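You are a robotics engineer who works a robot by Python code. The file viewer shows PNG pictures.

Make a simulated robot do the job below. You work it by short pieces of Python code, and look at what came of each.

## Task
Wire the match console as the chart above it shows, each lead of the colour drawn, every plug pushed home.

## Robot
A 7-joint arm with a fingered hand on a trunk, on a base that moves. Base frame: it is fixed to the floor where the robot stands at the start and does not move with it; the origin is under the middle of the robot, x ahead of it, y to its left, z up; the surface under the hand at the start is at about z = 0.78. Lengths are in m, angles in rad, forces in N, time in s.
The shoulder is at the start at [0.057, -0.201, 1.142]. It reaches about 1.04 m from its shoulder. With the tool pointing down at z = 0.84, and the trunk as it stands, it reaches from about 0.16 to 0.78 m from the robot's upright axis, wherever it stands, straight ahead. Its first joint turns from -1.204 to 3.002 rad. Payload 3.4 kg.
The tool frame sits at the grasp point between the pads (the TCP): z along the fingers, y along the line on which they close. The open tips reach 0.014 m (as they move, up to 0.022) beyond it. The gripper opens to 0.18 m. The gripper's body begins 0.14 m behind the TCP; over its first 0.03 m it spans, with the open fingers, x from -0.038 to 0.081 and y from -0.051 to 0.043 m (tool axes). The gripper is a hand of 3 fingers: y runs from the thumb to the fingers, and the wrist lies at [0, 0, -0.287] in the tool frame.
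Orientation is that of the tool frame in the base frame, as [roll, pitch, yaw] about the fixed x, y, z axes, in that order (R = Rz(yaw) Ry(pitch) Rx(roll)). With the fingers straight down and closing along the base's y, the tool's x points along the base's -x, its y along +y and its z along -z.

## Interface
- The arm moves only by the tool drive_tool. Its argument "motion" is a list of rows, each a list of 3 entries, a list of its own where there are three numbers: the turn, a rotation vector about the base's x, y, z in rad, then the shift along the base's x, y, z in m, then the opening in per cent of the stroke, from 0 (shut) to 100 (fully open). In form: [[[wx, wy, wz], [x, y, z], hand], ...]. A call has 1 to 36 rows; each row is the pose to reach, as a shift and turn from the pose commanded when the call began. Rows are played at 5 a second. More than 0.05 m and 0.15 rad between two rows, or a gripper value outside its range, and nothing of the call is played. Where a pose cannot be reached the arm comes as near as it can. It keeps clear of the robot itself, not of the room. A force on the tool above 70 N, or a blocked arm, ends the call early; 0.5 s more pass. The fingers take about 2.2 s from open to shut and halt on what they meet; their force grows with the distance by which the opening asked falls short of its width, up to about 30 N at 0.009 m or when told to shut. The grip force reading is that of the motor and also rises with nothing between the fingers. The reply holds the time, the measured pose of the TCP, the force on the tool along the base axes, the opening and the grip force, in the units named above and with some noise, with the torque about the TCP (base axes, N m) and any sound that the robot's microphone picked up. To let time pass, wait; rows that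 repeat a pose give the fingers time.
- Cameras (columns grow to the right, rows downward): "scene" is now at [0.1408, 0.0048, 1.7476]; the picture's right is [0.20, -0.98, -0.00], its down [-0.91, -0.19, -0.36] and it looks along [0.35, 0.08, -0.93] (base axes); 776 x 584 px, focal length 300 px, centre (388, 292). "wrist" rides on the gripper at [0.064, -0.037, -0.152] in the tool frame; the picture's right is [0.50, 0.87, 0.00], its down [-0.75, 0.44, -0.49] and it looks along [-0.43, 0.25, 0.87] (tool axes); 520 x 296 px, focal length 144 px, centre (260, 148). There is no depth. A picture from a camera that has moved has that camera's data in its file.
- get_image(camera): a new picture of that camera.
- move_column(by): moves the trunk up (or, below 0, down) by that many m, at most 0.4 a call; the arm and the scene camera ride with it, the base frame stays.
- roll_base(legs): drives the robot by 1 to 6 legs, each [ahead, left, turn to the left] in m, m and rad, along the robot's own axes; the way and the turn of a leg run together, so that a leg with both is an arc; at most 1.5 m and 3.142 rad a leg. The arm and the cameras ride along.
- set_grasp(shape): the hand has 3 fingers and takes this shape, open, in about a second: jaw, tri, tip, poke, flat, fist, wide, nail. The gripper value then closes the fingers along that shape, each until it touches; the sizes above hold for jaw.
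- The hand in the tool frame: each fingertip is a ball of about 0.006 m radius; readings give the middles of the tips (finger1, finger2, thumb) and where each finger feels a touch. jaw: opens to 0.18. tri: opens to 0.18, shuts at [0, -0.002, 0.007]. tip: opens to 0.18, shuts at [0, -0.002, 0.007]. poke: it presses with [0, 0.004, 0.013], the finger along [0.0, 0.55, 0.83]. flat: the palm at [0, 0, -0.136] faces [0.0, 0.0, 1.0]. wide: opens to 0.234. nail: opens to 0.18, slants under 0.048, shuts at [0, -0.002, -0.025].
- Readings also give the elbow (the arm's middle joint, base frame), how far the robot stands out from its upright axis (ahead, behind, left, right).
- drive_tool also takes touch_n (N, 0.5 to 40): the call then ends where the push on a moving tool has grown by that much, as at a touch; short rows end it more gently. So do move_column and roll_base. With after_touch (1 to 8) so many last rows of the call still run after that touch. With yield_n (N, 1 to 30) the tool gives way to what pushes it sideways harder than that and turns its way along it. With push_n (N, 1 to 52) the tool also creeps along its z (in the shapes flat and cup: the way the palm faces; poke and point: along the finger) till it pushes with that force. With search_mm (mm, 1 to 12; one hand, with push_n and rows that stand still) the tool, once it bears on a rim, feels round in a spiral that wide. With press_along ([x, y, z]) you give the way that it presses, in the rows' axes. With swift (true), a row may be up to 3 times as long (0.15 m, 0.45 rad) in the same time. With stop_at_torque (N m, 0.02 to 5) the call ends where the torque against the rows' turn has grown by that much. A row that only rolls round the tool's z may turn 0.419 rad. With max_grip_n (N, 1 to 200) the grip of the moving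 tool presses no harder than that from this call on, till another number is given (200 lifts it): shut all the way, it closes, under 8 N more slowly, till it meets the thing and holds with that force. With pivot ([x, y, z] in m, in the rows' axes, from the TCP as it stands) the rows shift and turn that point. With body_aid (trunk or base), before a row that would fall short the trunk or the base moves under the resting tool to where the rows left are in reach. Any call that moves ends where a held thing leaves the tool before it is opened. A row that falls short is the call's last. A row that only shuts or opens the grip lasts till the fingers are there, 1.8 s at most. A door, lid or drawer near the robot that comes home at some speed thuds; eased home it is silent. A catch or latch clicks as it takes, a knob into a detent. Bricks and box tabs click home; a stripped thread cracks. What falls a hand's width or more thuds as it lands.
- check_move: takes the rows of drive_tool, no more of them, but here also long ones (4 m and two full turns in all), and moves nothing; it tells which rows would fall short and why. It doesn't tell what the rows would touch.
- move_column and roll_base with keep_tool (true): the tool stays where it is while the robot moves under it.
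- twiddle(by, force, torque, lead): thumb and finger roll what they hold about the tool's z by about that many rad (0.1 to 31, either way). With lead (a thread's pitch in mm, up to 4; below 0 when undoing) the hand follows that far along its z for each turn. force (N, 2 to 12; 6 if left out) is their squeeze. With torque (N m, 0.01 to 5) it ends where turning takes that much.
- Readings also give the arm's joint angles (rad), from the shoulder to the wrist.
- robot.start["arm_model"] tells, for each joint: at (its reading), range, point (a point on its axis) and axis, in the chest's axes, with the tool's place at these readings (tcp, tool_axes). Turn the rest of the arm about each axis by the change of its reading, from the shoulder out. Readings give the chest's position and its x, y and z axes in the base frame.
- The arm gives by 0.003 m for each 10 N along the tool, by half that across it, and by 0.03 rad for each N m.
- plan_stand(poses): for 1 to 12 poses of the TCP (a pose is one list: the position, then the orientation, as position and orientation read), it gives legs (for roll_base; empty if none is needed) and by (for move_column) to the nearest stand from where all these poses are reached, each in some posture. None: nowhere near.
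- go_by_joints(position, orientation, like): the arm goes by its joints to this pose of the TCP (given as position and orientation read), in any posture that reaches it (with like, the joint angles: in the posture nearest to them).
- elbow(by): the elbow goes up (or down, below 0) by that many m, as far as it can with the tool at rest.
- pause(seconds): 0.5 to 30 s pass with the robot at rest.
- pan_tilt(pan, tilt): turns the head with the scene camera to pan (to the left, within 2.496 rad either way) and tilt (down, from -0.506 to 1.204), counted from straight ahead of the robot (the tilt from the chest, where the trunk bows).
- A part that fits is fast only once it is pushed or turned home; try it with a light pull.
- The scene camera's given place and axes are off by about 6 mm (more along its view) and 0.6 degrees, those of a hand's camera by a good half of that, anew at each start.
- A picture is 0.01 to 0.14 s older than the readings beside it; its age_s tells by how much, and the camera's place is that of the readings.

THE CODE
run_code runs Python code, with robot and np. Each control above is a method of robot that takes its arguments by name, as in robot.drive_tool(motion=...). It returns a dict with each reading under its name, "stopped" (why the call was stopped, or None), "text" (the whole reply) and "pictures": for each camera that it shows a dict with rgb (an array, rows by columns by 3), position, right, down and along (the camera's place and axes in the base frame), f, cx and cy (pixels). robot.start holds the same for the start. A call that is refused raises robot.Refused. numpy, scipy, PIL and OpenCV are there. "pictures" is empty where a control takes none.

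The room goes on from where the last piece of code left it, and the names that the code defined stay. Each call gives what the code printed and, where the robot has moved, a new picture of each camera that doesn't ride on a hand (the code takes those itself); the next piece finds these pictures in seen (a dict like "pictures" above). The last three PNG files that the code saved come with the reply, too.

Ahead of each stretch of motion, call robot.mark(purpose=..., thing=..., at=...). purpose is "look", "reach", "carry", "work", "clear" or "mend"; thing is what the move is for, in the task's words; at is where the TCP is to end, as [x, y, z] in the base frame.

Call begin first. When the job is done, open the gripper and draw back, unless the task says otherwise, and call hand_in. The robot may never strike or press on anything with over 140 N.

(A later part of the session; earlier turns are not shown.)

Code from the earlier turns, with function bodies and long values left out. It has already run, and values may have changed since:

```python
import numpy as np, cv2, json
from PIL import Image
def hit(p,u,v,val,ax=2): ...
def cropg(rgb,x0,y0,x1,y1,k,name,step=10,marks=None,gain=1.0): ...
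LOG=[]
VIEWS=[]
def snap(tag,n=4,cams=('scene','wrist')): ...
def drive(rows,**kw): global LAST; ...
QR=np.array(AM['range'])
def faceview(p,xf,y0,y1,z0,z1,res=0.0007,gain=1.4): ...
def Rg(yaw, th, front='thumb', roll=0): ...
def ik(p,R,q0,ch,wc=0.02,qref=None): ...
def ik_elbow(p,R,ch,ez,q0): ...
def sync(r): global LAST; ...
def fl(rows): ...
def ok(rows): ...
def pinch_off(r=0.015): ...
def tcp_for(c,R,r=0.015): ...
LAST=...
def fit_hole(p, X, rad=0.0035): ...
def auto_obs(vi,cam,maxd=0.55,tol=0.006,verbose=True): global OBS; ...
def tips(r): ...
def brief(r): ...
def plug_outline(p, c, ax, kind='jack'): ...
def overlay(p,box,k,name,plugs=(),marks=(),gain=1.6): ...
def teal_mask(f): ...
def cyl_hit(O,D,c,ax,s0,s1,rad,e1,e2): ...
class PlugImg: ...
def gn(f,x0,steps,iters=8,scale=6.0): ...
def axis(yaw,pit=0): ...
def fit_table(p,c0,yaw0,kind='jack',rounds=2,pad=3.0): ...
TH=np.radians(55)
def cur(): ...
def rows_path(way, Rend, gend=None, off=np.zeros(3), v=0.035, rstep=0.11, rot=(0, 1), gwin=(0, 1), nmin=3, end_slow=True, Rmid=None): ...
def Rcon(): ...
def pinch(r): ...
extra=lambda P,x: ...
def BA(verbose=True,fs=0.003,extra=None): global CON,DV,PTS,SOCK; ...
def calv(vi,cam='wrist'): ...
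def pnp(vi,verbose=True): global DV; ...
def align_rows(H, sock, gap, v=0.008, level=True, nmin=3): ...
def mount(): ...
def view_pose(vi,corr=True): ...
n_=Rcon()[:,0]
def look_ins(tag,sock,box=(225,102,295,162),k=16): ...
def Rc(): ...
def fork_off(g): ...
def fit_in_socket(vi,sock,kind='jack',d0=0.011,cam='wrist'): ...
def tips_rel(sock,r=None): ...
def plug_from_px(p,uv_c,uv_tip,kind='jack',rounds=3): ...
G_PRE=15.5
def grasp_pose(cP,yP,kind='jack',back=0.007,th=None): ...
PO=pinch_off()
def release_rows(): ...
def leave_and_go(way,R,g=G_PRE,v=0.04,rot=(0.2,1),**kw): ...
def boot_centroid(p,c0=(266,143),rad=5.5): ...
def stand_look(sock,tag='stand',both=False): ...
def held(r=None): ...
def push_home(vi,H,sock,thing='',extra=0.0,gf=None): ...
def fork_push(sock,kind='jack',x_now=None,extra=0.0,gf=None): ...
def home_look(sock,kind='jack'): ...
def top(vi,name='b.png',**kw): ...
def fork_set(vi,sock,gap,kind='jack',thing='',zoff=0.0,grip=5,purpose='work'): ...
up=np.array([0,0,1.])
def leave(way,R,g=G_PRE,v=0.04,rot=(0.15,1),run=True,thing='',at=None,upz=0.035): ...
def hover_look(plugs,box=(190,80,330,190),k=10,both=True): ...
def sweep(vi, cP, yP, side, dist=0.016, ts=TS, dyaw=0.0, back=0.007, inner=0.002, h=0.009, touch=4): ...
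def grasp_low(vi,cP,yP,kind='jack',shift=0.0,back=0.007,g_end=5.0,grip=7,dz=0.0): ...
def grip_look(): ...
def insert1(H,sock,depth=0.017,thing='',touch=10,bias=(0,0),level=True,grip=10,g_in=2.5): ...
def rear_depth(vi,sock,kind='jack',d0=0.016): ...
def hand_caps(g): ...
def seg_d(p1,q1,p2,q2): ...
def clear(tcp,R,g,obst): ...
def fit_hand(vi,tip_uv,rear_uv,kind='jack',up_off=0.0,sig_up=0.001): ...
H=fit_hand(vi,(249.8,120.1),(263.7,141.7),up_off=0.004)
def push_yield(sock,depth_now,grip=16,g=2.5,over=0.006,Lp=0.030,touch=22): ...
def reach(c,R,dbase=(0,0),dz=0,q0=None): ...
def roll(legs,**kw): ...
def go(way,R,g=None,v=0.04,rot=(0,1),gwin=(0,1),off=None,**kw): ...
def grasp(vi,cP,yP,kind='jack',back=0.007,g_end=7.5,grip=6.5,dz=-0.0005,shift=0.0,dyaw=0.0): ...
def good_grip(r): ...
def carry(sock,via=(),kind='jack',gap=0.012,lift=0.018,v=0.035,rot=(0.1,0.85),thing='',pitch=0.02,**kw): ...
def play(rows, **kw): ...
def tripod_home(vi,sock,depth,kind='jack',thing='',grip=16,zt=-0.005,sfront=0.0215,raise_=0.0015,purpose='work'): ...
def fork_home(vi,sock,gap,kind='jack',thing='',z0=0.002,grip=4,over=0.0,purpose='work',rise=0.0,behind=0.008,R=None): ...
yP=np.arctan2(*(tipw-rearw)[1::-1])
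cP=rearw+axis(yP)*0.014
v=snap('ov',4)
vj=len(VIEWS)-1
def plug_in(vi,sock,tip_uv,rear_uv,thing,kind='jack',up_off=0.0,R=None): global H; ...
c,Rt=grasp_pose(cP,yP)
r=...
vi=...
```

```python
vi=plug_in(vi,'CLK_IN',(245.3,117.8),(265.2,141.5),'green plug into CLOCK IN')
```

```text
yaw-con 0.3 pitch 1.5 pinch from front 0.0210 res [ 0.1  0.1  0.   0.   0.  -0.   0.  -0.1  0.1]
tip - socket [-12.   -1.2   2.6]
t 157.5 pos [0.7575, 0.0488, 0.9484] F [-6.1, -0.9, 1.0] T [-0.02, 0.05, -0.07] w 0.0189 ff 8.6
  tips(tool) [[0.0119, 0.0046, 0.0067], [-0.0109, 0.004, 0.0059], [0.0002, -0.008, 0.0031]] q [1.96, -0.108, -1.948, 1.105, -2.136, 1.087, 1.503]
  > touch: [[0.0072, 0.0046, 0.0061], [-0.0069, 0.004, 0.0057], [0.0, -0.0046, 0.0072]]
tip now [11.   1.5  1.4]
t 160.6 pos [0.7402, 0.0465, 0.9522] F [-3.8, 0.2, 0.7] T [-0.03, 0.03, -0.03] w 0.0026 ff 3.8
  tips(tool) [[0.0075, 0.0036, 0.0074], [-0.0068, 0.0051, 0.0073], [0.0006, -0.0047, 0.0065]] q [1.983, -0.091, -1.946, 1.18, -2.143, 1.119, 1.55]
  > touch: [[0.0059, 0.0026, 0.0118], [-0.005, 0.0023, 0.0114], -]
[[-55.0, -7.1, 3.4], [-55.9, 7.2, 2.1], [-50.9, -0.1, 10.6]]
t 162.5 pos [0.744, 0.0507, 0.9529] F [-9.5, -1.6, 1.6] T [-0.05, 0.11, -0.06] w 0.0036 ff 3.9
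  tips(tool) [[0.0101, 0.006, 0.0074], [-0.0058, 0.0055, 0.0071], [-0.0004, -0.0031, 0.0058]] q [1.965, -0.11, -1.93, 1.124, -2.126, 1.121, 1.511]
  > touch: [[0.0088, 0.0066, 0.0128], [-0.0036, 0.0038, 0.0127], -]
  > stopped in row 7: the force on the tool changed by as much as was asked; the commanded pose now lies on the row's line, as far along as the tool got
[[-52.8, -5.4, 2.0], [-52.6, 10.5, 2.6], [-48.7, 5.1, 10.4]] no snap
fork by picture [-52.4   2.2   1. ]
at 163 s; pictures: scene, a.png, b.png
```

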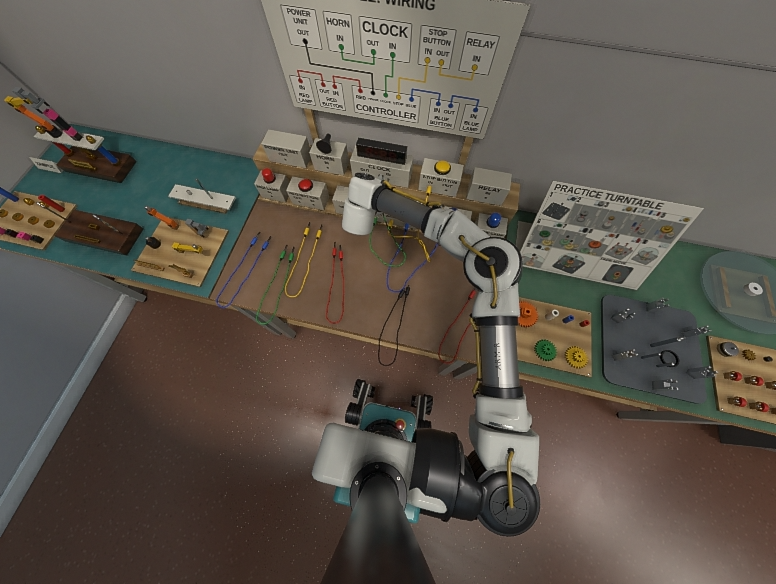

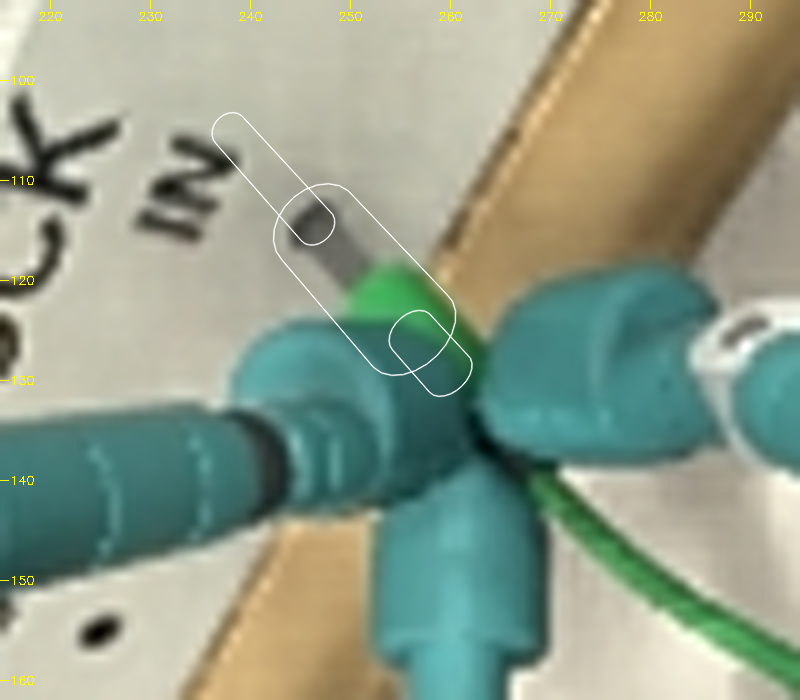

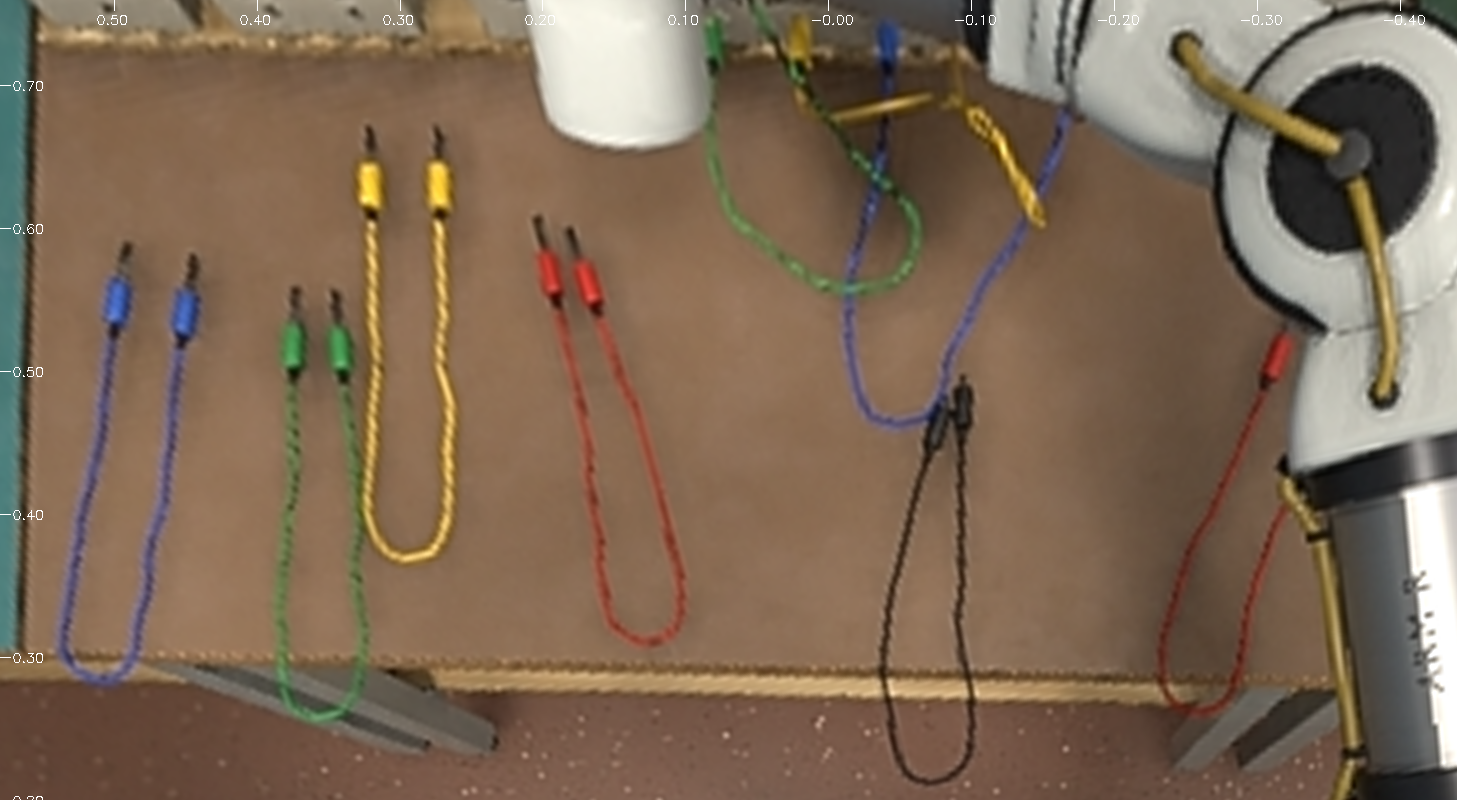

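```python
p=calv(vi)
overlay(p,(235,105,285,155),20,'a.png',[(SOCK['CLK_IN']-n_*(0.014+0.019),n_,'jack')])
cropg(p['rgb'],235,105,285,155,20,'c.png',gain=1.6,step=5)
print(LOG[-1][2]['text'])
print(tips_rel('CLK_IN'))
R0=cur()[1]; print(np.round((np.array(LAST['position'])+np.array([t for t in LAST['touch'][:2]])@R0.T-SOCK['CLK_IN'])@Rc()*1000,1))
for l in LOG:
    if 'yield_n' in l[1]: print(l[2]['t'],l[1],l[2]['force'],l[2]['ft_torque'],l[2]['stopped'], 'snap' in l[2]['text'],l[2]['fingertips'])
```

```text
t: 162.5
position: [0.744, 0.0507, 0.9529]
orientation: [-2.196, -0.001, -1.602]
force: [-9.5, -1.6, 1.6]
ft_torque: [-0.05, 0.11, -0.06]
gripper_width: 0.0036
finger_force: 3.9
shape: tip
fingertips: [[0.0101, 0.006, 0.0074], [-0.0058, 0.0055, 0.0071], [-0.0004, -0.0031, 0.0058]]
touch: [[0.0088, 0.0066, 0.0128], [-0.0036, 0.0038, 0.0127], -]
joint angles: [1.965, -0.11, -1.93, 1.124, -2.126, 1.121, 1.511]
elbow: [0.372, -0.2489, 1.2385]
joints allow a turn about the tool's z of: [1.92, -4.538]
trunk travel left (down, up): [-0.254, 0.288]
robot x, y, heading: [-0.049, -0.1199, -0.009]
stands out: [0.809, 0.28, 0.271, 0.271]
chest position: [-0.0136, -0.1212, 1.1471]
chest axes: [[0.9927, -0.0021, -0.1206], [0.0023, 1.0, 0.0018], [0.1206, -0.0021, 0.9927]]
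head pan, tilt: [0.204, 1.197]
stopped in row 7: the force on the tool changed by as much as was asked; the commanded pose now lies on the row's line, as far along as the tool got
[[-52.8492  -5.4029   2.0462]
 [-52.6343  10.4963   2.6113]
 [-48.7115   5.0629  10.3508]]
[[-48.8  -4.1  -1.6]
 [-47.1   8.2   0.7]]
83.6 {'max_grip_n': 4, 'yield_n': 1, 'touch_n': 15} [-19.3, 0.1, 1.9] [0.05, 0.24, -0.04] None True [[0.0075, 0.0085, 0.0074], [-0.0084, 0.008, 0.007], [-0.0002, 0.0014, 0.0046]]
118.6 {'max_grip_n': 16, 'yield_n': 1, 'touch_n': 22} [-8.4, 1.2, -0.5] [0.02, 0.03, 0.0] None True [[0.0105, 0.0075, 0.0059], [-0.01, 0.0069, 0.006], [0.0003, -0.0078, 0.0045]]
139.5 {'max_grip_n': 16, 'yield_n': 1, 'touch_n': 24} [-5.0, 0.0, 8.0] [0.03, 0.0, -0.02] None False [[0.0082, -0.0005, 0.0033], [-0.0081, -0.0004, 0.0045], [-0.0002, 0.001, 0.0008]]
143.8 {'max_grip_n': 4, 'yield_n': 1, 'touch_n': 26} [-15.0, 0.5, 1.3] [0.02, 0.12, -0.04] None True [[0.008, 0.007, 0.0062], [-0.0082, 0.008, 0.0066], [0.0001, -0.0077, 0.0061]]
162.5 {'max_grip_n': 4, 'yield_n': 1, 'touch_n': 26} [-9.5, -1.6, 1.6] [-0.05, 0.11, -0.06] stopped in row 7: the force on the tool changed by as much as was asked; the commanded pose now lies on the row's line, as far along as the tool got False [[0.0101, 0.006, 0.0074], [-0.0058, 0.0055, 0.0071], [-0.0004, -0.0031, 0.0058]]
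at 163 s; pictures: a.png, c.png
```

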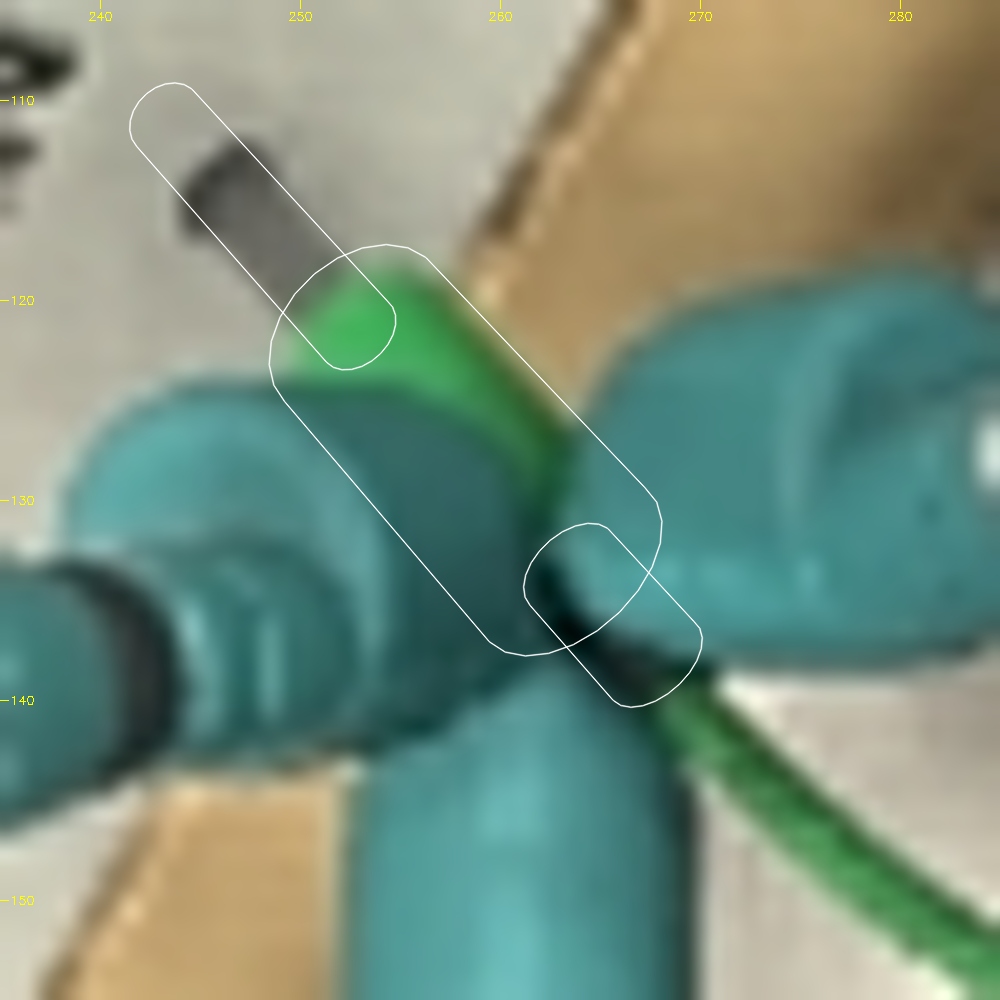

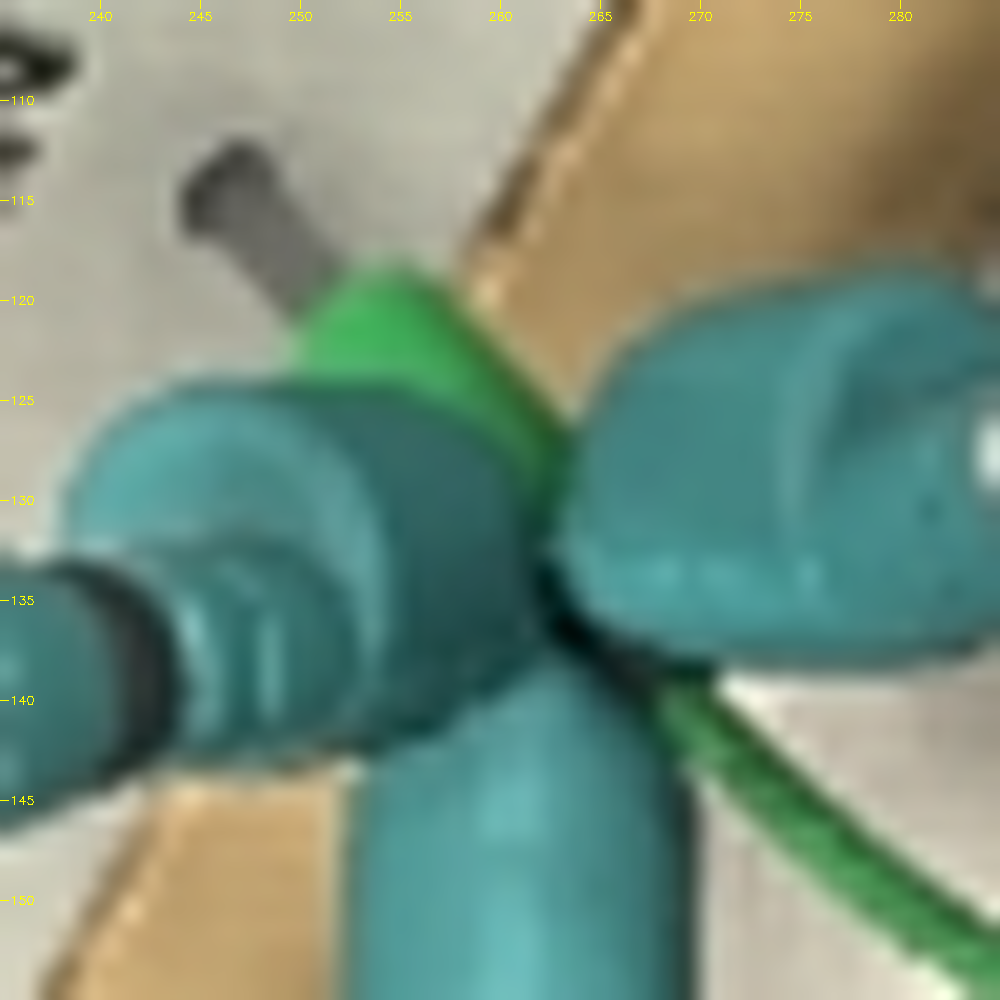

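```python
for rows,kw,r in LOG[-12:]:
    print(r['t'],len(rows),np.round(np.array(rows[-1][1])*1000,1),kw,'\n    pos',r['position'],'ori',r['orientation'],'F',r['force'],'base',r['robot x, y, heading'],'chest',r['chest position'],r['chest axes'][0],r['stopped'] and r['stopped'][:30])
print(np.round(np.array([x[1] for x in LOG[-1][0]])*1000,1))
```

```text
135.0 5 [12.6 -0.3 -0. ] {'touch_n': 8} 
    pos [0.6845, 0.0797, 0.8256] ori [-2.211, 0.003, -1.629] F [-8.0, -1.0, 1.4] base [-0.0491, -0.1199, -0.009] chest [-0.0097, -0.1204, 1.1458] [0.9923, -0.0018, -0.1237] None
137.2 5 [-5.1 -2.7 -2.2] {'max_grip_n': 16} 
    pos [0.6832, 0.0774, 0.8227] ori [-2.209, 0.002, -1.633] F [-0.5, 0.4, -0.6] base [-0.049, -0.1199, -0.009] chest [-0.0092, -0.1193, 1.1459] [0.9922, -0.002, -0.1248] None
139.5 8 [28.1 -0.6 -0. ] {'max_grip_n': 16, 'yield_n': 1, 'touch_n': 24} 
    pos [0.7091, 0.0782, 0.8305] ori [-2.175, 0.009, -1.64] F [-5.0, 0.0, 8.0] base [-0.0491, -0.1198, -0.009] chest [-0.0102, -0.1214, 1.1466] [0.9924, -0.0019, -0.123] None
142.2 8 [-30.9   0.1  -1.9] {'max_grip_n': 4} 
    pos [0.6784, 0.0764, 0.8246] ori [-2.181, 0.0, -1.599] F [-2.5, 0.2, 0.6] base [-0.049, -0.1198, -0.009] chest [-0.0088, -0.1204, 1.1456] [0.9922, -0.0019, -0.1245] None
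143.8 6 [20.5 -0.4 -0. ] {'max_grip_n': 4, 'yield_n': 1, 'touch_n': 26} 
    pos [0.6915, 0.0773, 0.8274] ori [-2.157, -0.001, -1.6] F [-15.0, 0.5, 1.3] base [-0.0492, -0.1198, -0.009] chest [-0.0113, -0.1198, 1.1457] [0.9924, -0.0019, -0.1229] None
147.6 13 [-159.3 -261.4   54.3] {'max_grip_n': 6} 
    pos [0.5391, -0.1857, 0.8809] ori [-2.172, 0.0, -2.184] F [-0.4, 0.0, -0.3] base [-0.049, -0.1198, -0.009] chest [-0.0078, -0.121, 1.1414] [0.9917, -0.0018, -0.1288] None
149.0 5 [ 21.5 -15.  -60.2] {} 
    pos [0.5612, -0.2001, 0.8202] ori [-2.176, -0.002, -2.356] F [-0.5, 0.3, -0.3] base [-0.0491, -0.1199, -0.009] chest [-0.0076, -0.1208, 1.1414] [0.9916, -0.0018, -0.129] None
151.1 7 [ -2.8   0.8 -23.6] {'max_grip_n': 6.2} 
    pos [0.5603, -0.2, 0.7956] ori [-2.188, 0.004, -2.244] F [-0.4, 0.7, 0.5] base [-0.0491, -0.1199, -0.009] chest [-0.0091, -0.1219, 1.1453] [0.9921, -0.0018, -0.1258] None
154.5 14 [173.2 246.5 153.3] {} 
    pos [0.7339, 0.0447, 0.9498] ori [-2.161, 0.0, -1.592] F [1.2, -0.5, -1.3] base [-0.049, -0.1199, -0.009] chest [-0.0091, -0.1201, 1.1473] [0.9924, -0.0019, -0.1229] None
157.5 8 [26.7  0.8 -1.2] {'touch_n': 8, 'max_grip_n': 8} 
    pos [0.7575, 0.0488, 0.9484] ori [-2.18, -0.002, -1.59] F [-6.1, -0.9, 1.0] base [-0.0491, -0.1199, -0.009] chest [-0.0117, -0.1201, 1.1484] [0.9925, -0.0018, -0.1218] None
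160.6 7 [-17.6  -1.3   2.9] {'max_grip_n': 4} 
    pos [0.7402, 0.0465, 0.9522] ori [-2.183, -0.003, -1.592] F [-3.8, 0.2, 0.7] base [-0.0491, -0.1199, -0.009] chest [-0.0113, -0.1199, 1.1484] [0.9925, -0.0019, -0.1222] None
162.5 8 [30.  -0.6 -0. ] {'max_grip_n': 4, 'yield_n': 1, 'touch_n': 26} 
    pos [0.744, 0.0507, 0.9529] ori [-2.196, -0.001, -1.602] F [-9.5, -1.6, 1.6] base [-0.049, -0.1199, -0.009] chest [-0.0136, -0.1212, 1.1471] [0.9927, -0.0021, -0.1206] stopped in row 7: the force on
[[ 3.7 -0.1 -0. ]
 [ 7.5 -0.2 -0. ]
 [11.2 -0.2 -0. ]
 [15.  -0.3 -0. ]
 [18.7 -0.4 -0. ]
 [22.5 -0.5 -0. ]
 [26.2 -0.5 -0. ]
 [30.  -0.6 -0. ]]
at 163 s; pictures: none, as the robot has not moved
```

```python
l_=Rc()[:,1]
robot.mark(purpose='work',thing='green plug into CLOCK IN',at=list(map(float,cur()[0]+n_*0.019-l_*0.004)))
r=drive([[[0,0,0],-l_*0.002-up*0.0005,0],[[0,0,0],-l_*0.004-up*0.001+n_*0.001,0],[[0,0,0],-l_*0.0045-up*0.001+n_*0.004,0]],max_grip_n=4,touch_n=12); brief(r); print(np.round(tips_rel('CLK_IN'),1).tolist())
```

```text
t 163.6 pos [0.7445, 0.0487, 0.9526] F [-15.0, 1.0, 3.4] T [0.01, 0.14, -0.01] w 0.0036 ff 4.2
  tips(tool) [[0.009, 0.0059, 0.0079], [-0.0061, 0.0061, 0.007], [-0.0004, -0.0031, 0.0058]] q [1.965, -0.098, -1.932, 1.138, -2.131, 1.114, 1.515]
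  > touch: [[0.0074, 0.0058, 0.0126], [-0.0047, 0.0054, 0.0138], [-0.002, 0.001, 0.0079]]
[[-51.8, -6.3, 1.5], [-52.5, 8.8, 1.9], [-48.2, 3.1, 10.1]]
at 164 s; pictures: scene
```

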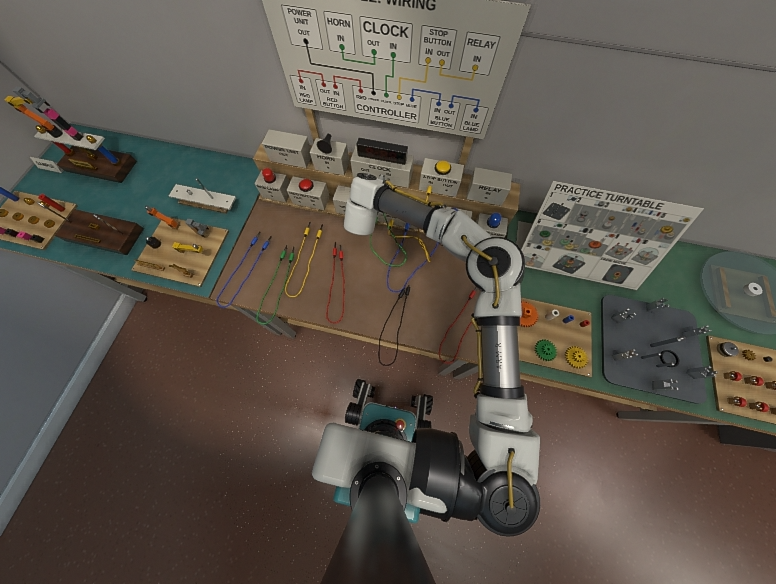

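```python
r=drive([[[0,0,0],l_*0.0003+up*0.0012,0],[[0,0,0],l_*0.0005+up*0.002+n_*0.001,0]],max_grip_n=4,touch_n=10); brief(r); print(np.round(tips_rel('CLK_IN'),1).tolist())
```

```text
t 164.4 pos [0.7445, 0.0488, 0.9527] F [-16.7, 0.3, 1.8] T [-0.02, 0.21, 0.0] w 0.004 ff 3.7
  tips(tool) [[0.01, 0.0068, 0.0066], [-0.0061, 0.0061, 0.007], [-0.0004, -0.0031, 0.0058]] q [1.965, -0.099, -1.929, 1.131, -2.126, 1.114, 1.508]
  > touch: [[0.0078, 0.0063, 0.0125], [-0.0049, 0.006, 0.0128], -]
[[-53.4, -7.2, 1.7], [-52.6, 8.9, 2.0], [-48.2, 3.2, 10.1]]
at 165 s; pictures: scene
```

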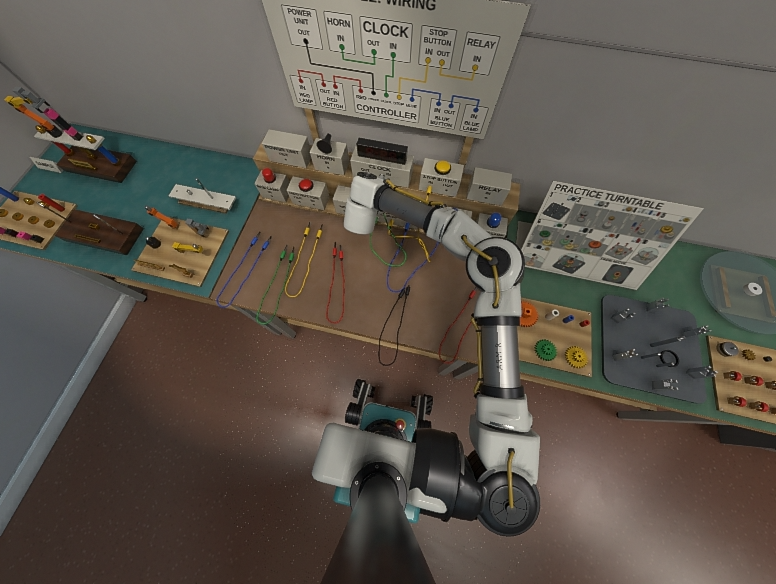

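```python
r=drive([[[0,0,0],up*0.0012,0],[[0,0,0],up*0.0024,0]],max_grip_n=4,touch_n=10); brief(r); print(np.round(tips_rel('CLK_IN'),1).tolist())
v=snap('chk',4,cams=('wrist',)); vi=len(VIEWS)-1; pnp(vi,False); p=calv(vi)
overlay(p,(235,105,285,155),20,'a.png',[(SOCK['CLK_IN']-n_*(0.014+0.019),n_,'jack')])
```

```text
t 165.6 pos [0.7501, 0.048, 0.9557] F [-7.4, -0.8, 1.9] T [0.0, 0.11, -0.04] w 0.003 ff 4.4
  tips(tool) [[0.0088, 0.0047, 0.0069], [-0.0071, 0.0052, 0.0069], [-0.0004, -0.0031, 0.0058]] q [1.967, -0.098, -1.929, 1.124, -2.128, 1.112, 1.501]
  > touch: [[0.0076, 0.0056, 0.0129], [-0.0061, 0.0048, 0.0131], -]
[[-46.3, -6.7, 6.2], [-46.4, 9.2, 5.8], [-42.6, 2.5, 13.2]]
at 166 s; pictures: scene, a.png
```

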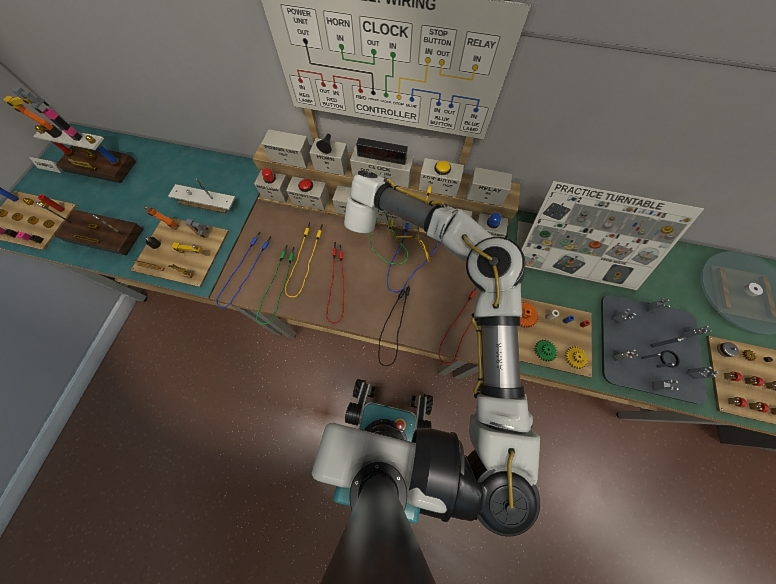

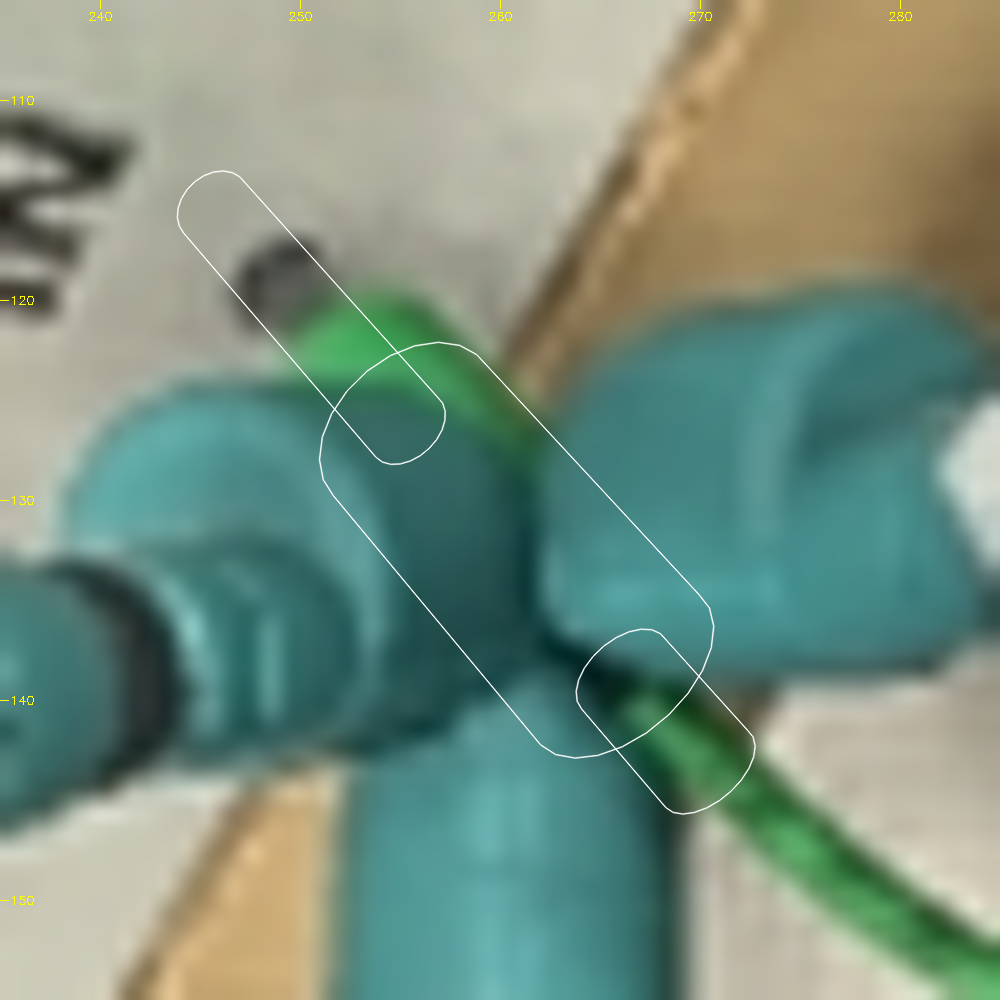

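```python
D=0.0215
r=drive([[[0,0,0],n_*D*i/6-l_*0.0015*min(1,i/3)-up*0.001*min(1,i/3),0] for i in range(1,7)],max_grip_n=4,yield_n=1,touch_n=20); brief(r); print(np.round(tips_rel('CLK_IN'),1).tolist())
vi=home_look('CLK_IN')
```

```text
t 167.5 pos [0.7627, 0.047, 0.9584] F [-21.7, 0.2, 3.6] T [-0.02, 0.3, -0.05] w 0.0041 ff 3.6
  tips(tool) [[0.0085, 0.0072, 0.0067], [-0.0067, 0.0083, 0.0065], [0.0003, -0.0016, 0.0065]] q [1.948, -0.113, -1.923, 1.052, -2.126, 1.091, 1.461]
  > touch: [[0.0078, 0.0082, 0.014], [-0.0065, 0.0083, 0.0124], -]
  > heard: snap
[[-35.3, -7.1, 7.0], [-35.9, 8.1, 6.2], [-30.2, 1.0, 14.3]]
fork by picture [-34.6   0.2   4.8]
at 167 s; pictures: scene, a.png
```

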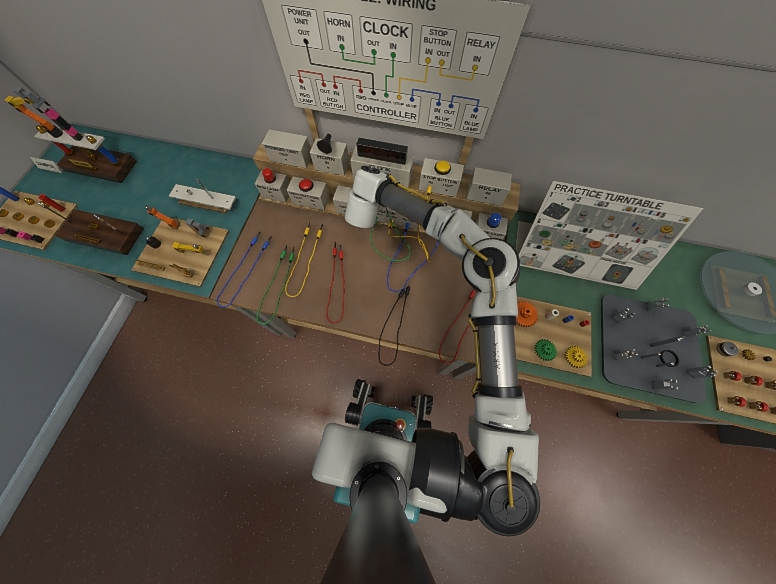

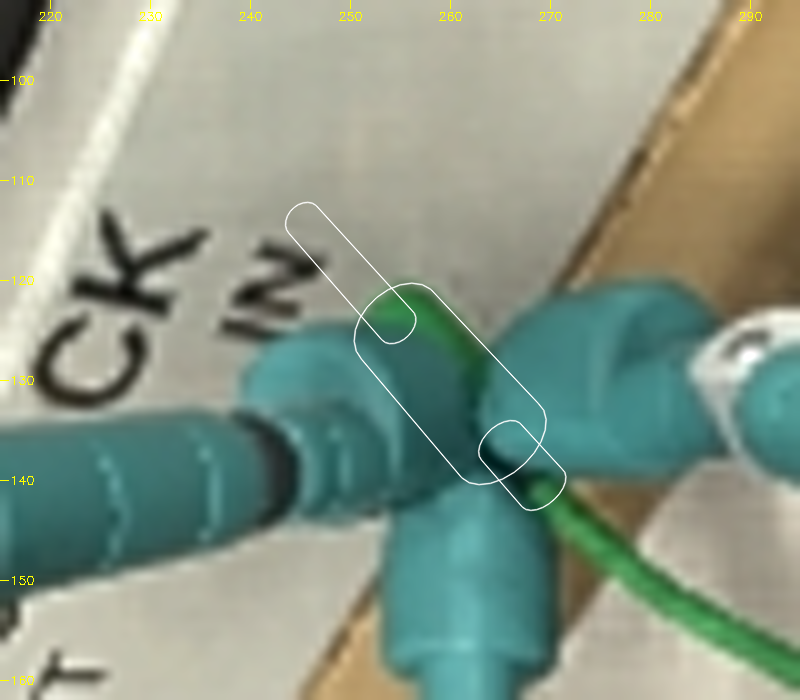

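```python
p=calv(vi,'scene')
print('casters',hit(p,362,381,0.04),hit(p,424,396,0.04))
print('leg feet',hit(p,293,334,0.0),hit(p,443,375,0.0),hit(p,458,378,0.0))
print(QR)
bx,by=LAST['robot x, y, heading'][:2]
for rel in (0.0,0.12):
  for c,th,yw,dz in [((0.533,0,0.787),TH,-0.14,0),((0.45,0,1.1),TH,0,0),((0.5,0,1.4),TH,0,0),((0.5,0,1.4),1.3,0,0),((0.55,0,1.4),1.57,0,0),((0.6,0,1.38),1.3,0,0),((0.5,0,1.4),TH,0,0.25),((0.38,0,1.12),TH,0,0),((0.38,0,1.12),1.2,0,0),((0.38,0,1.12),TH,-0.4,0)]:
    c=np.array(c)+[0,by+rel,0]; print(rel,c,round(th,2),yw,dz,reach(c,Rg(yw,th),dz=dz))
```

```text
casters [0.1989 0.0615 0.04  ] [ 0.1948 -0.284   0.04  ]
leg feet [0.3746 0.5314 0.    ] [ 0.331  -0.3739  0.    ] [ 0.3328 -0.4589  0.    ]
[[-1.1519  2.9671]
 [-0.4014  2.5656]
 [-2.5656  2.5656]
 [ 0.0349  2.5133]
 [-2.8623  2.8623]
 [-2.0071  2.0071]
 [-3.002   3.002 ]]
0.0 [ 0.533  -0.1199  0.787 ] 0.96 -0.14 0 ([1.8, 0.2, -2.06, 2.03, -2.55, 1.6, 2.18], np.float64(0.0), 'margin', np.float64(0.32), 'elbow', [0.39, -0.37, 1.17])
0.0 [ 0.45   -0.1199  1.1   ] 0.96 0 0 ([2.41, 0.45, -1.65, 2.26, -1.85, 1.56, 1.83], np.float64(0.0), 'margin', np.float64(0.25), 'elbow', [0.27, -0.45, 1.38])
0.0 [ 0.5    -0.1199  1.4   ] 0.96 0 0 ([2.62, 0.43, -1.44, 1.51, -1.6, 1.68, 1.08], np.float64(0.0), 'margin', np.float64(0.32), 'elbow', [0.22, -0.45, 1.44])
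0.0 [ 0.5    -0.1199  1.4   ] 1.3 0 0 ([2.59, 0.5, -1.39, 1.85, -1.91, 1.65, 1.31], np.float64(0.0), 'margin', np.float64(0.36), 'elbow', [0.22, -0.47, 1.43])
0.0 [ 0.55   -0.1199  1.4   ] 1.57 0 0 ([2.51, 0.51, -1.46, 2.0, -2.27, 1.59, 1.44], np.float64(0.0), 'margin', np.float64(0.42), 'elbow', [0.24, -0.48, 1.4])
0.0 [ 0.6    -0.1199  1.38  ] 1.3 0 0 ([2.45, 0.48, -1.45, 1.71, -2.06, 1.5, 1.22], np.float64(0.0), 'margin', np.float64(0.51), 'elbow', [0.26, -0.47, 1.4])
0.0 [ 0.5    -0.1199  1.4   ] 0.96 0 0.25 ([2.39, 0.5, -1.61, 2.09, -1.84, 1.54, 1.6], np.float64(0.0), 'margin', np.float64(0.42), 'elbow', [0.27, -0.47, 1.62])
0.0 [ 0.38   -0.1199  1.12  ] 0.96 0 0 ([2.53, 0.4, -1.56, 2.35, -1.67, 1.62, 1.94], np.float64(0.0), 'margin', np.float64(0.16), 'elbow', [0.25, -0.44, 1.42])
0.0 [ 0.38   -0.1199  1.12  ] 1.2 0 0 ([2.61, 0.24, -1.63, 2.48, -1.83, 1.71, 2.24], np.float64(0.0), 'margin', np.float64(0.03), 'elbow', [0.24, -0.38, 1.45])
0.0 [ 0.38   -0.1199  1.12  ] 0.96 -0.4 0 ([2.65, 0.14, -1.72, 2.11, -1.49, 1.72, 2.22], np.float64(0.0), 'margin', np.float64(0.29), 'elbow', [0.23, -0.34, 1.46])
0.12 [0.533  0.0001 0.787 ] 0.96 -0.14 0 ([1.75, -0.08, -1.99, 1.75, -2.45, 1.62, 2.14], np.float64(0.0), 'margin', np.float64(0.32), 'elbow', [0.39, -0.26, 1.15])
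0.12 [0.45   0.0001 1.1   ] 0.96 0 0 ([2.44, 0.1, -1.66, 1.99, -1.81, 1.55, 1.91], np.float64(0.0), 'margin', np.float64(0.45), 'elbow', [0.29, -0.32, 1.41])
0.12 [0.5    0.0001 1.4   ] 0.96 0 0 ([2.64, 0.13, -1.47, 1.28, -1.6, 1.67, 1.14], np.float64(0.0), 'margin', np.float64(0.32), 'elbow', [0.22, -0.34, 1.46])
0.12 [0.5    0.0001 1.4   ] 1.3 0 0 ([2.63, 0.18, -1.44, 1.62, -1.92, 1.64, 1.4], np.float64(0.0), 'margin', np.float64(0.33), 'elbow', [0.23, -0.36, 1.46])
0.12 [0.55   0.0001 1.4   ] 1.57 0 0 ([2.58, 0.19, -1.54, 1.76, -2.25, 1.6, 1.56], np.float64(0.0), 'margin', np.float64(0.39), 'elbow', [0.25, -0.36, 1.44])
0.12 [0.6    0.0001 1.38  ] 1.3 0 0 ([2.5, 0.17, -1.51, 1.48, -2.04, 1.5, 1.32], np.float64(0.0), 'margin', np.float64(0.46), 'elbow', [0.27, -0.35, 1.43])
0.12 [0.5    0.0001 1.4   ] 0.96 0 0.25 ([2.43, 0.16, -1.64, 1.84, -1.81, 1.53, 1.69], np.float64(0.0), 'margin', np.float64(0.48), 'elbow', [0.29, -0.35, 1.65])
0.12 [0.38   0.0001 1.12  ] 0.96 0 0 ([2.55, 0.06, -1.57, 2.07, -1.66, 1.61, 2.01], np.float64(0.0), 'margin', np.float64(0.4), 'elbow', [0.26, -0.31, 1.44])
0.12 [0.38   0.0001 1.12  ] 1.2 0 0 ([2.61, -0.08, -1.61, 2.17, -1.81, 1.7, 2.24], np.float64(0.0), 'margin', np.float64(0.3), 'elbow', [0.23, -0.26, 1.45])
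0.12 [0.38   0.0001 1.12  ] 0.96 -0.4 0 ([2.64, -0.16, -1.7, 1.78, -1.45, 1.73, 2.18], np.float64(0.0), 'margin', np.float64(0.24), 'elbow', [0.23, -0.22, 1.45])
at 167 s; pictures: none, as the robot has not moved
```

```python
cB=np.array(PTS['p_B1b']); print(cB,PTS['p_B1a'])
cB=np.array([0.540,0.450,0.7867]); yB=np.radians(-8); cg,Rt=grasp_pose(cB,yB); hov=cg+[0,-0.002,0.026]
r=leave([[0.66,0.035,0.99],[0.56,0.01,0.96]],Rt,thing='blue lead, first plug',at=hov,upz=0.03)
if r is not None and r['stopped'] is None:
    r=roll([[-0.004,0.44,0]])
    if r['stopped'] is None:
        r=go([hov+[0.003,0,0.05],hov],Rt,G_PRE)
        vi,out=hover_look([(cB,yB),(np.array([0.548,0.497,0.7867]),yB)]); top(vi)
```

```text
[0.5384 0.4511 0.7872] [0.5464 0.4981 0.7872]
t 169.7 pos [0.56, 0.0071, 0.9686] F [-0.5, 0.1, -0.5] T [0.0, -0.03, 0.01] w 0.0283 ff 0.1
  tips(tool) [[0.0169, 0.0095, 0.0073], [-0.0182, 0.0098, 0.0077], [-0.0006, -0.0201, 0.0068]] q [2.152, -0.054, -1.901, 1.754, -2.094, 1.511, 2.018]
t 172.9 pos [0.557, 0.451, 0.9688] F [0.0, 0.2, -0.2] T [0.0, 0.0, 0.0] w 0.0283 ff 0.2
  tips(tool) [[0.0169, 0.0095, 0.0073], [-0.0182, 0.0098, 0.0077], [-0.0006, -0.0201, 0.0068]] q [2.15, -0.058, -1.901, 1.747, -2.087, 1.517, 2.016]
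  base [-0.0481, 0.3296, 0.001]
t 174.6 pos [0.5309, 0.4495, 0.8208] F [-0.1, 0.6, -0.1] T [0.01, -0.01, 0.01] w 0.0283 ff 0.0
  tips(tool) [[0.0169, 0.0095, 0.0073], [-0.0182, 0.0098, 0.0077], [-0.0006, -0.0201, 0.0068]] q [1.929, -0.175, -2.072, 1.747, -2.278, 1.525, 2.236]
66 wrist {'RL': [1.6, 0.2], 'RB_OUT': [1.6, 0.5], 'RB_IN': [1.3, 0.6], 'PWR': [1.7, 0.7]}
pnp [ 0.2839 -0.8735  0.2155  0.9193  0.8432  2.2796]
[0.5382 0.4507 0.7867] -8.698255899200284 6.156238702712668
[0.5472 0.4999 0.7867] -12.004990645794084 4.411925270911865
at 175 s; pictures: scene, a.png, b.png
```

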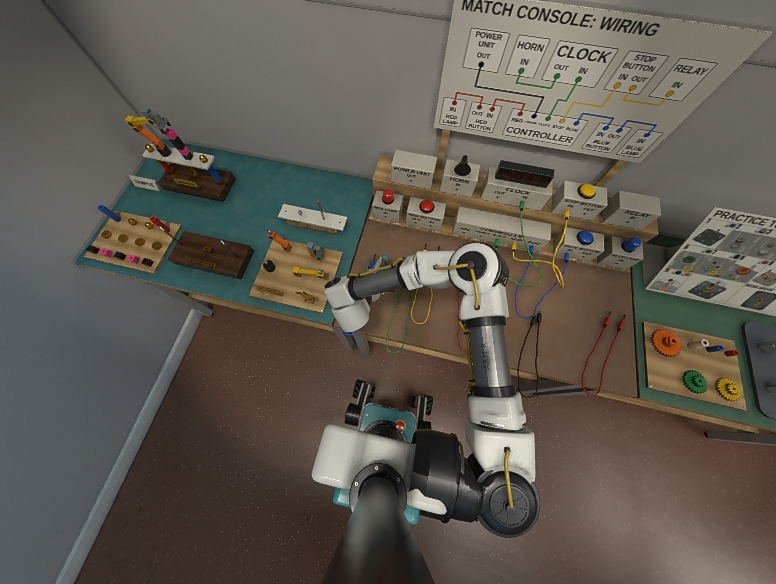

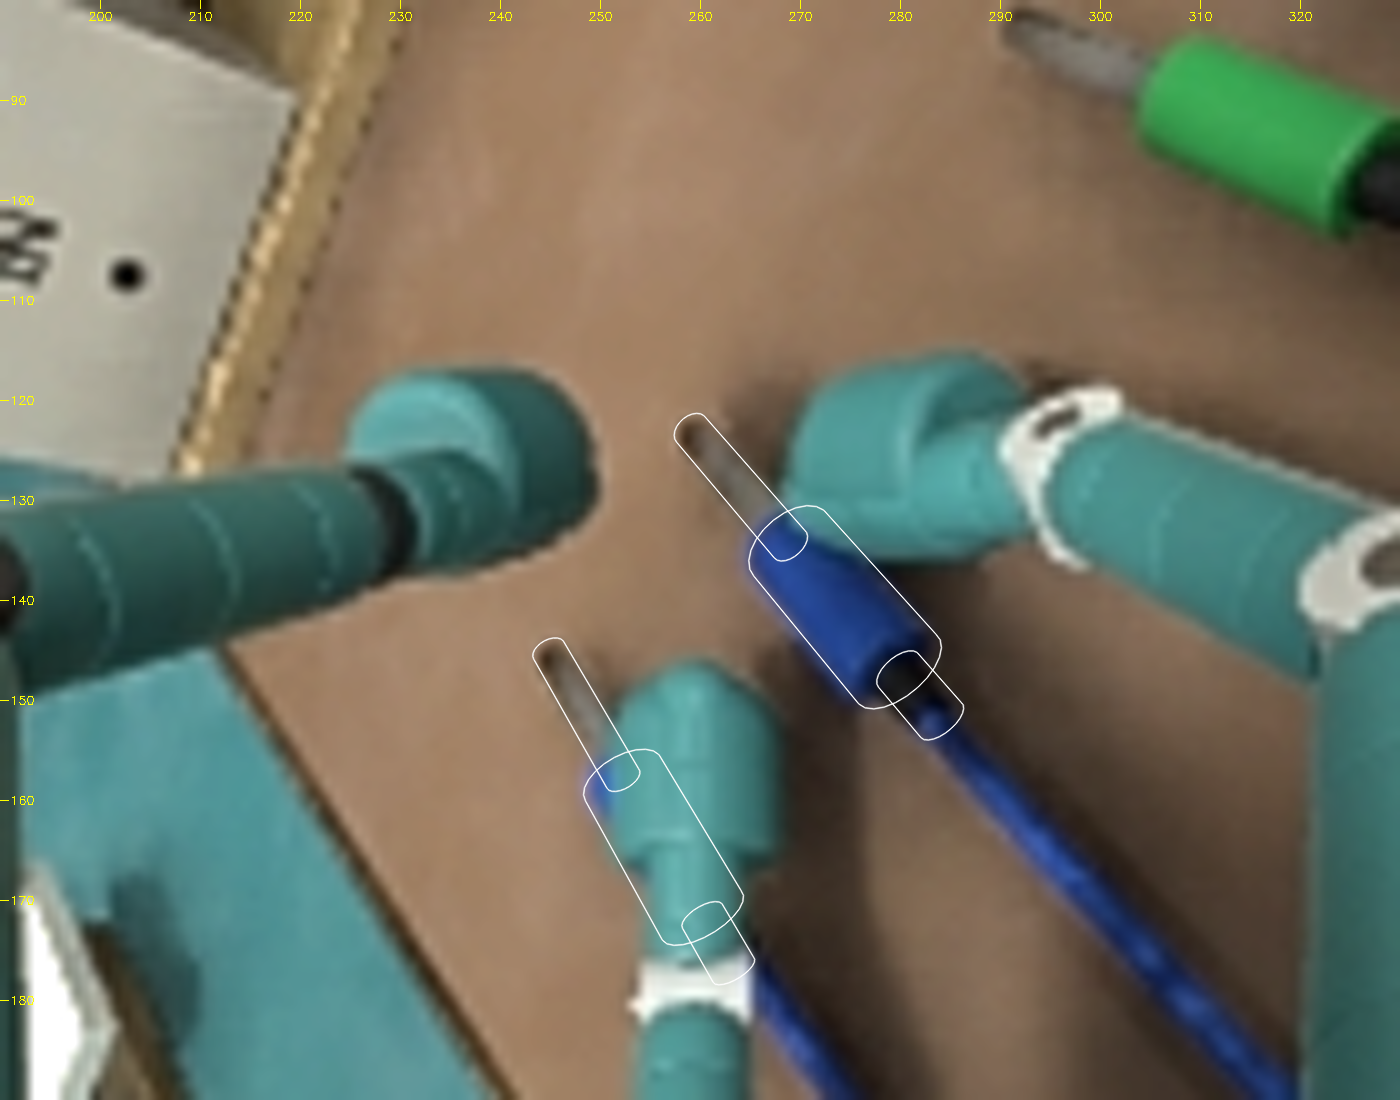

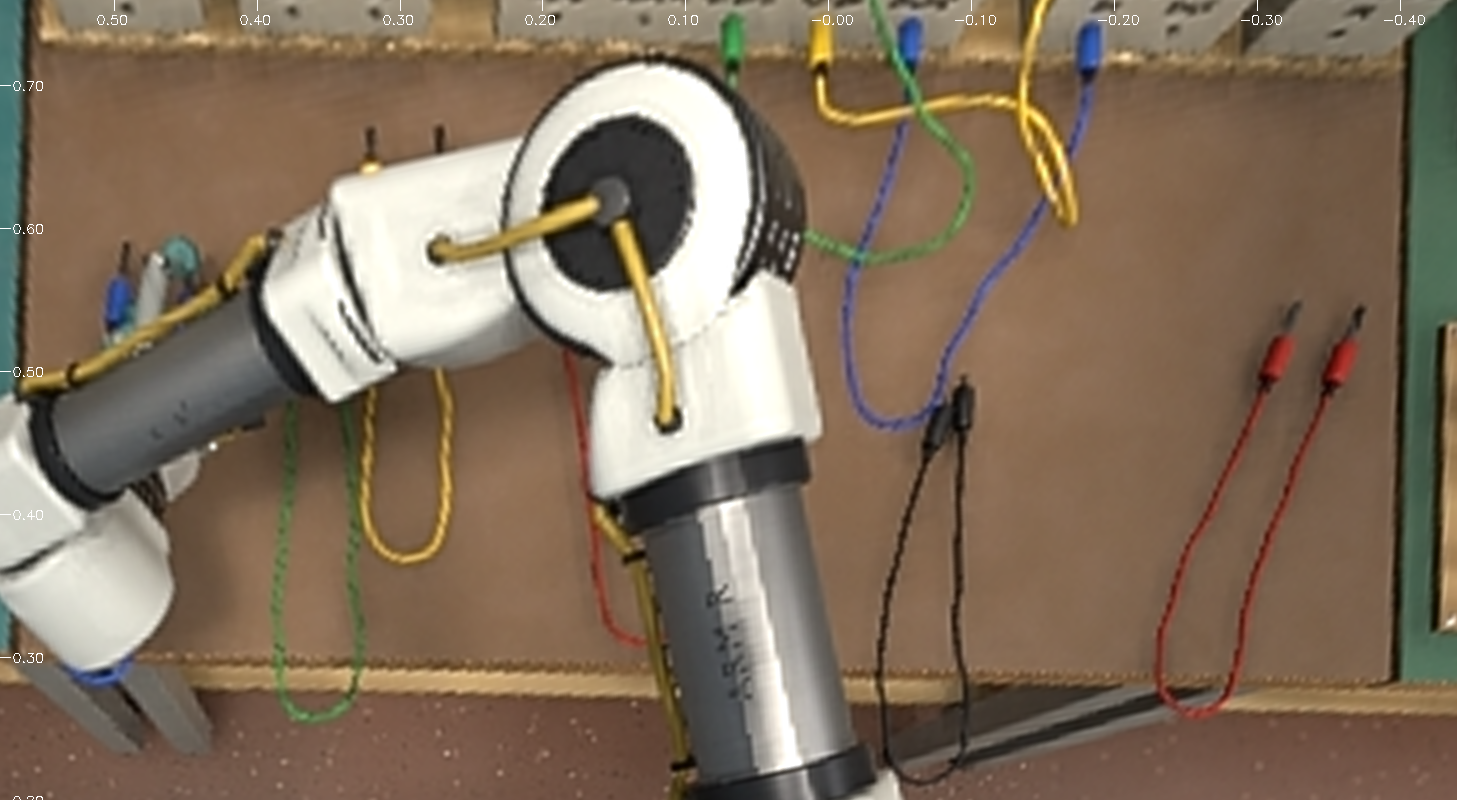

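```python
cP,yP,_=out[0]
r=grasp(vi,cP,yP,g_end=6.8,grip=6.2,shift=-0.008); print(good_grip(r)); grip_look()
```

```text
t 176.7 pos [0.5287, 0.4437, 0.7981] F [0.2, 0.6, 0.1] T [0.0, 0.04, 0.02] w 0.0163 ff 6.2
  tips(tool) [[0.011, 0.0035, 0.0058], [-0.0122, 0.0054, 0.0061], [0.0005, -0.0081, 0.0043]] q [1.89, -0.183, -2.107, 1.738, -2.306, 1.52, 2.278]
  > mean force: [0.1, -0.32, 0.4]
  > touch: [[0.0058, 0.0046, 0.006], [-0.0084, 0.0058, 0.0059], [-0.0001, -0.0043, 0.0076]]
 tips z [12.1 10.6 22.6]
  span 0.0232 contact below tip centre 0.0006
True
at 177 s; pictures: scene, b.png
```

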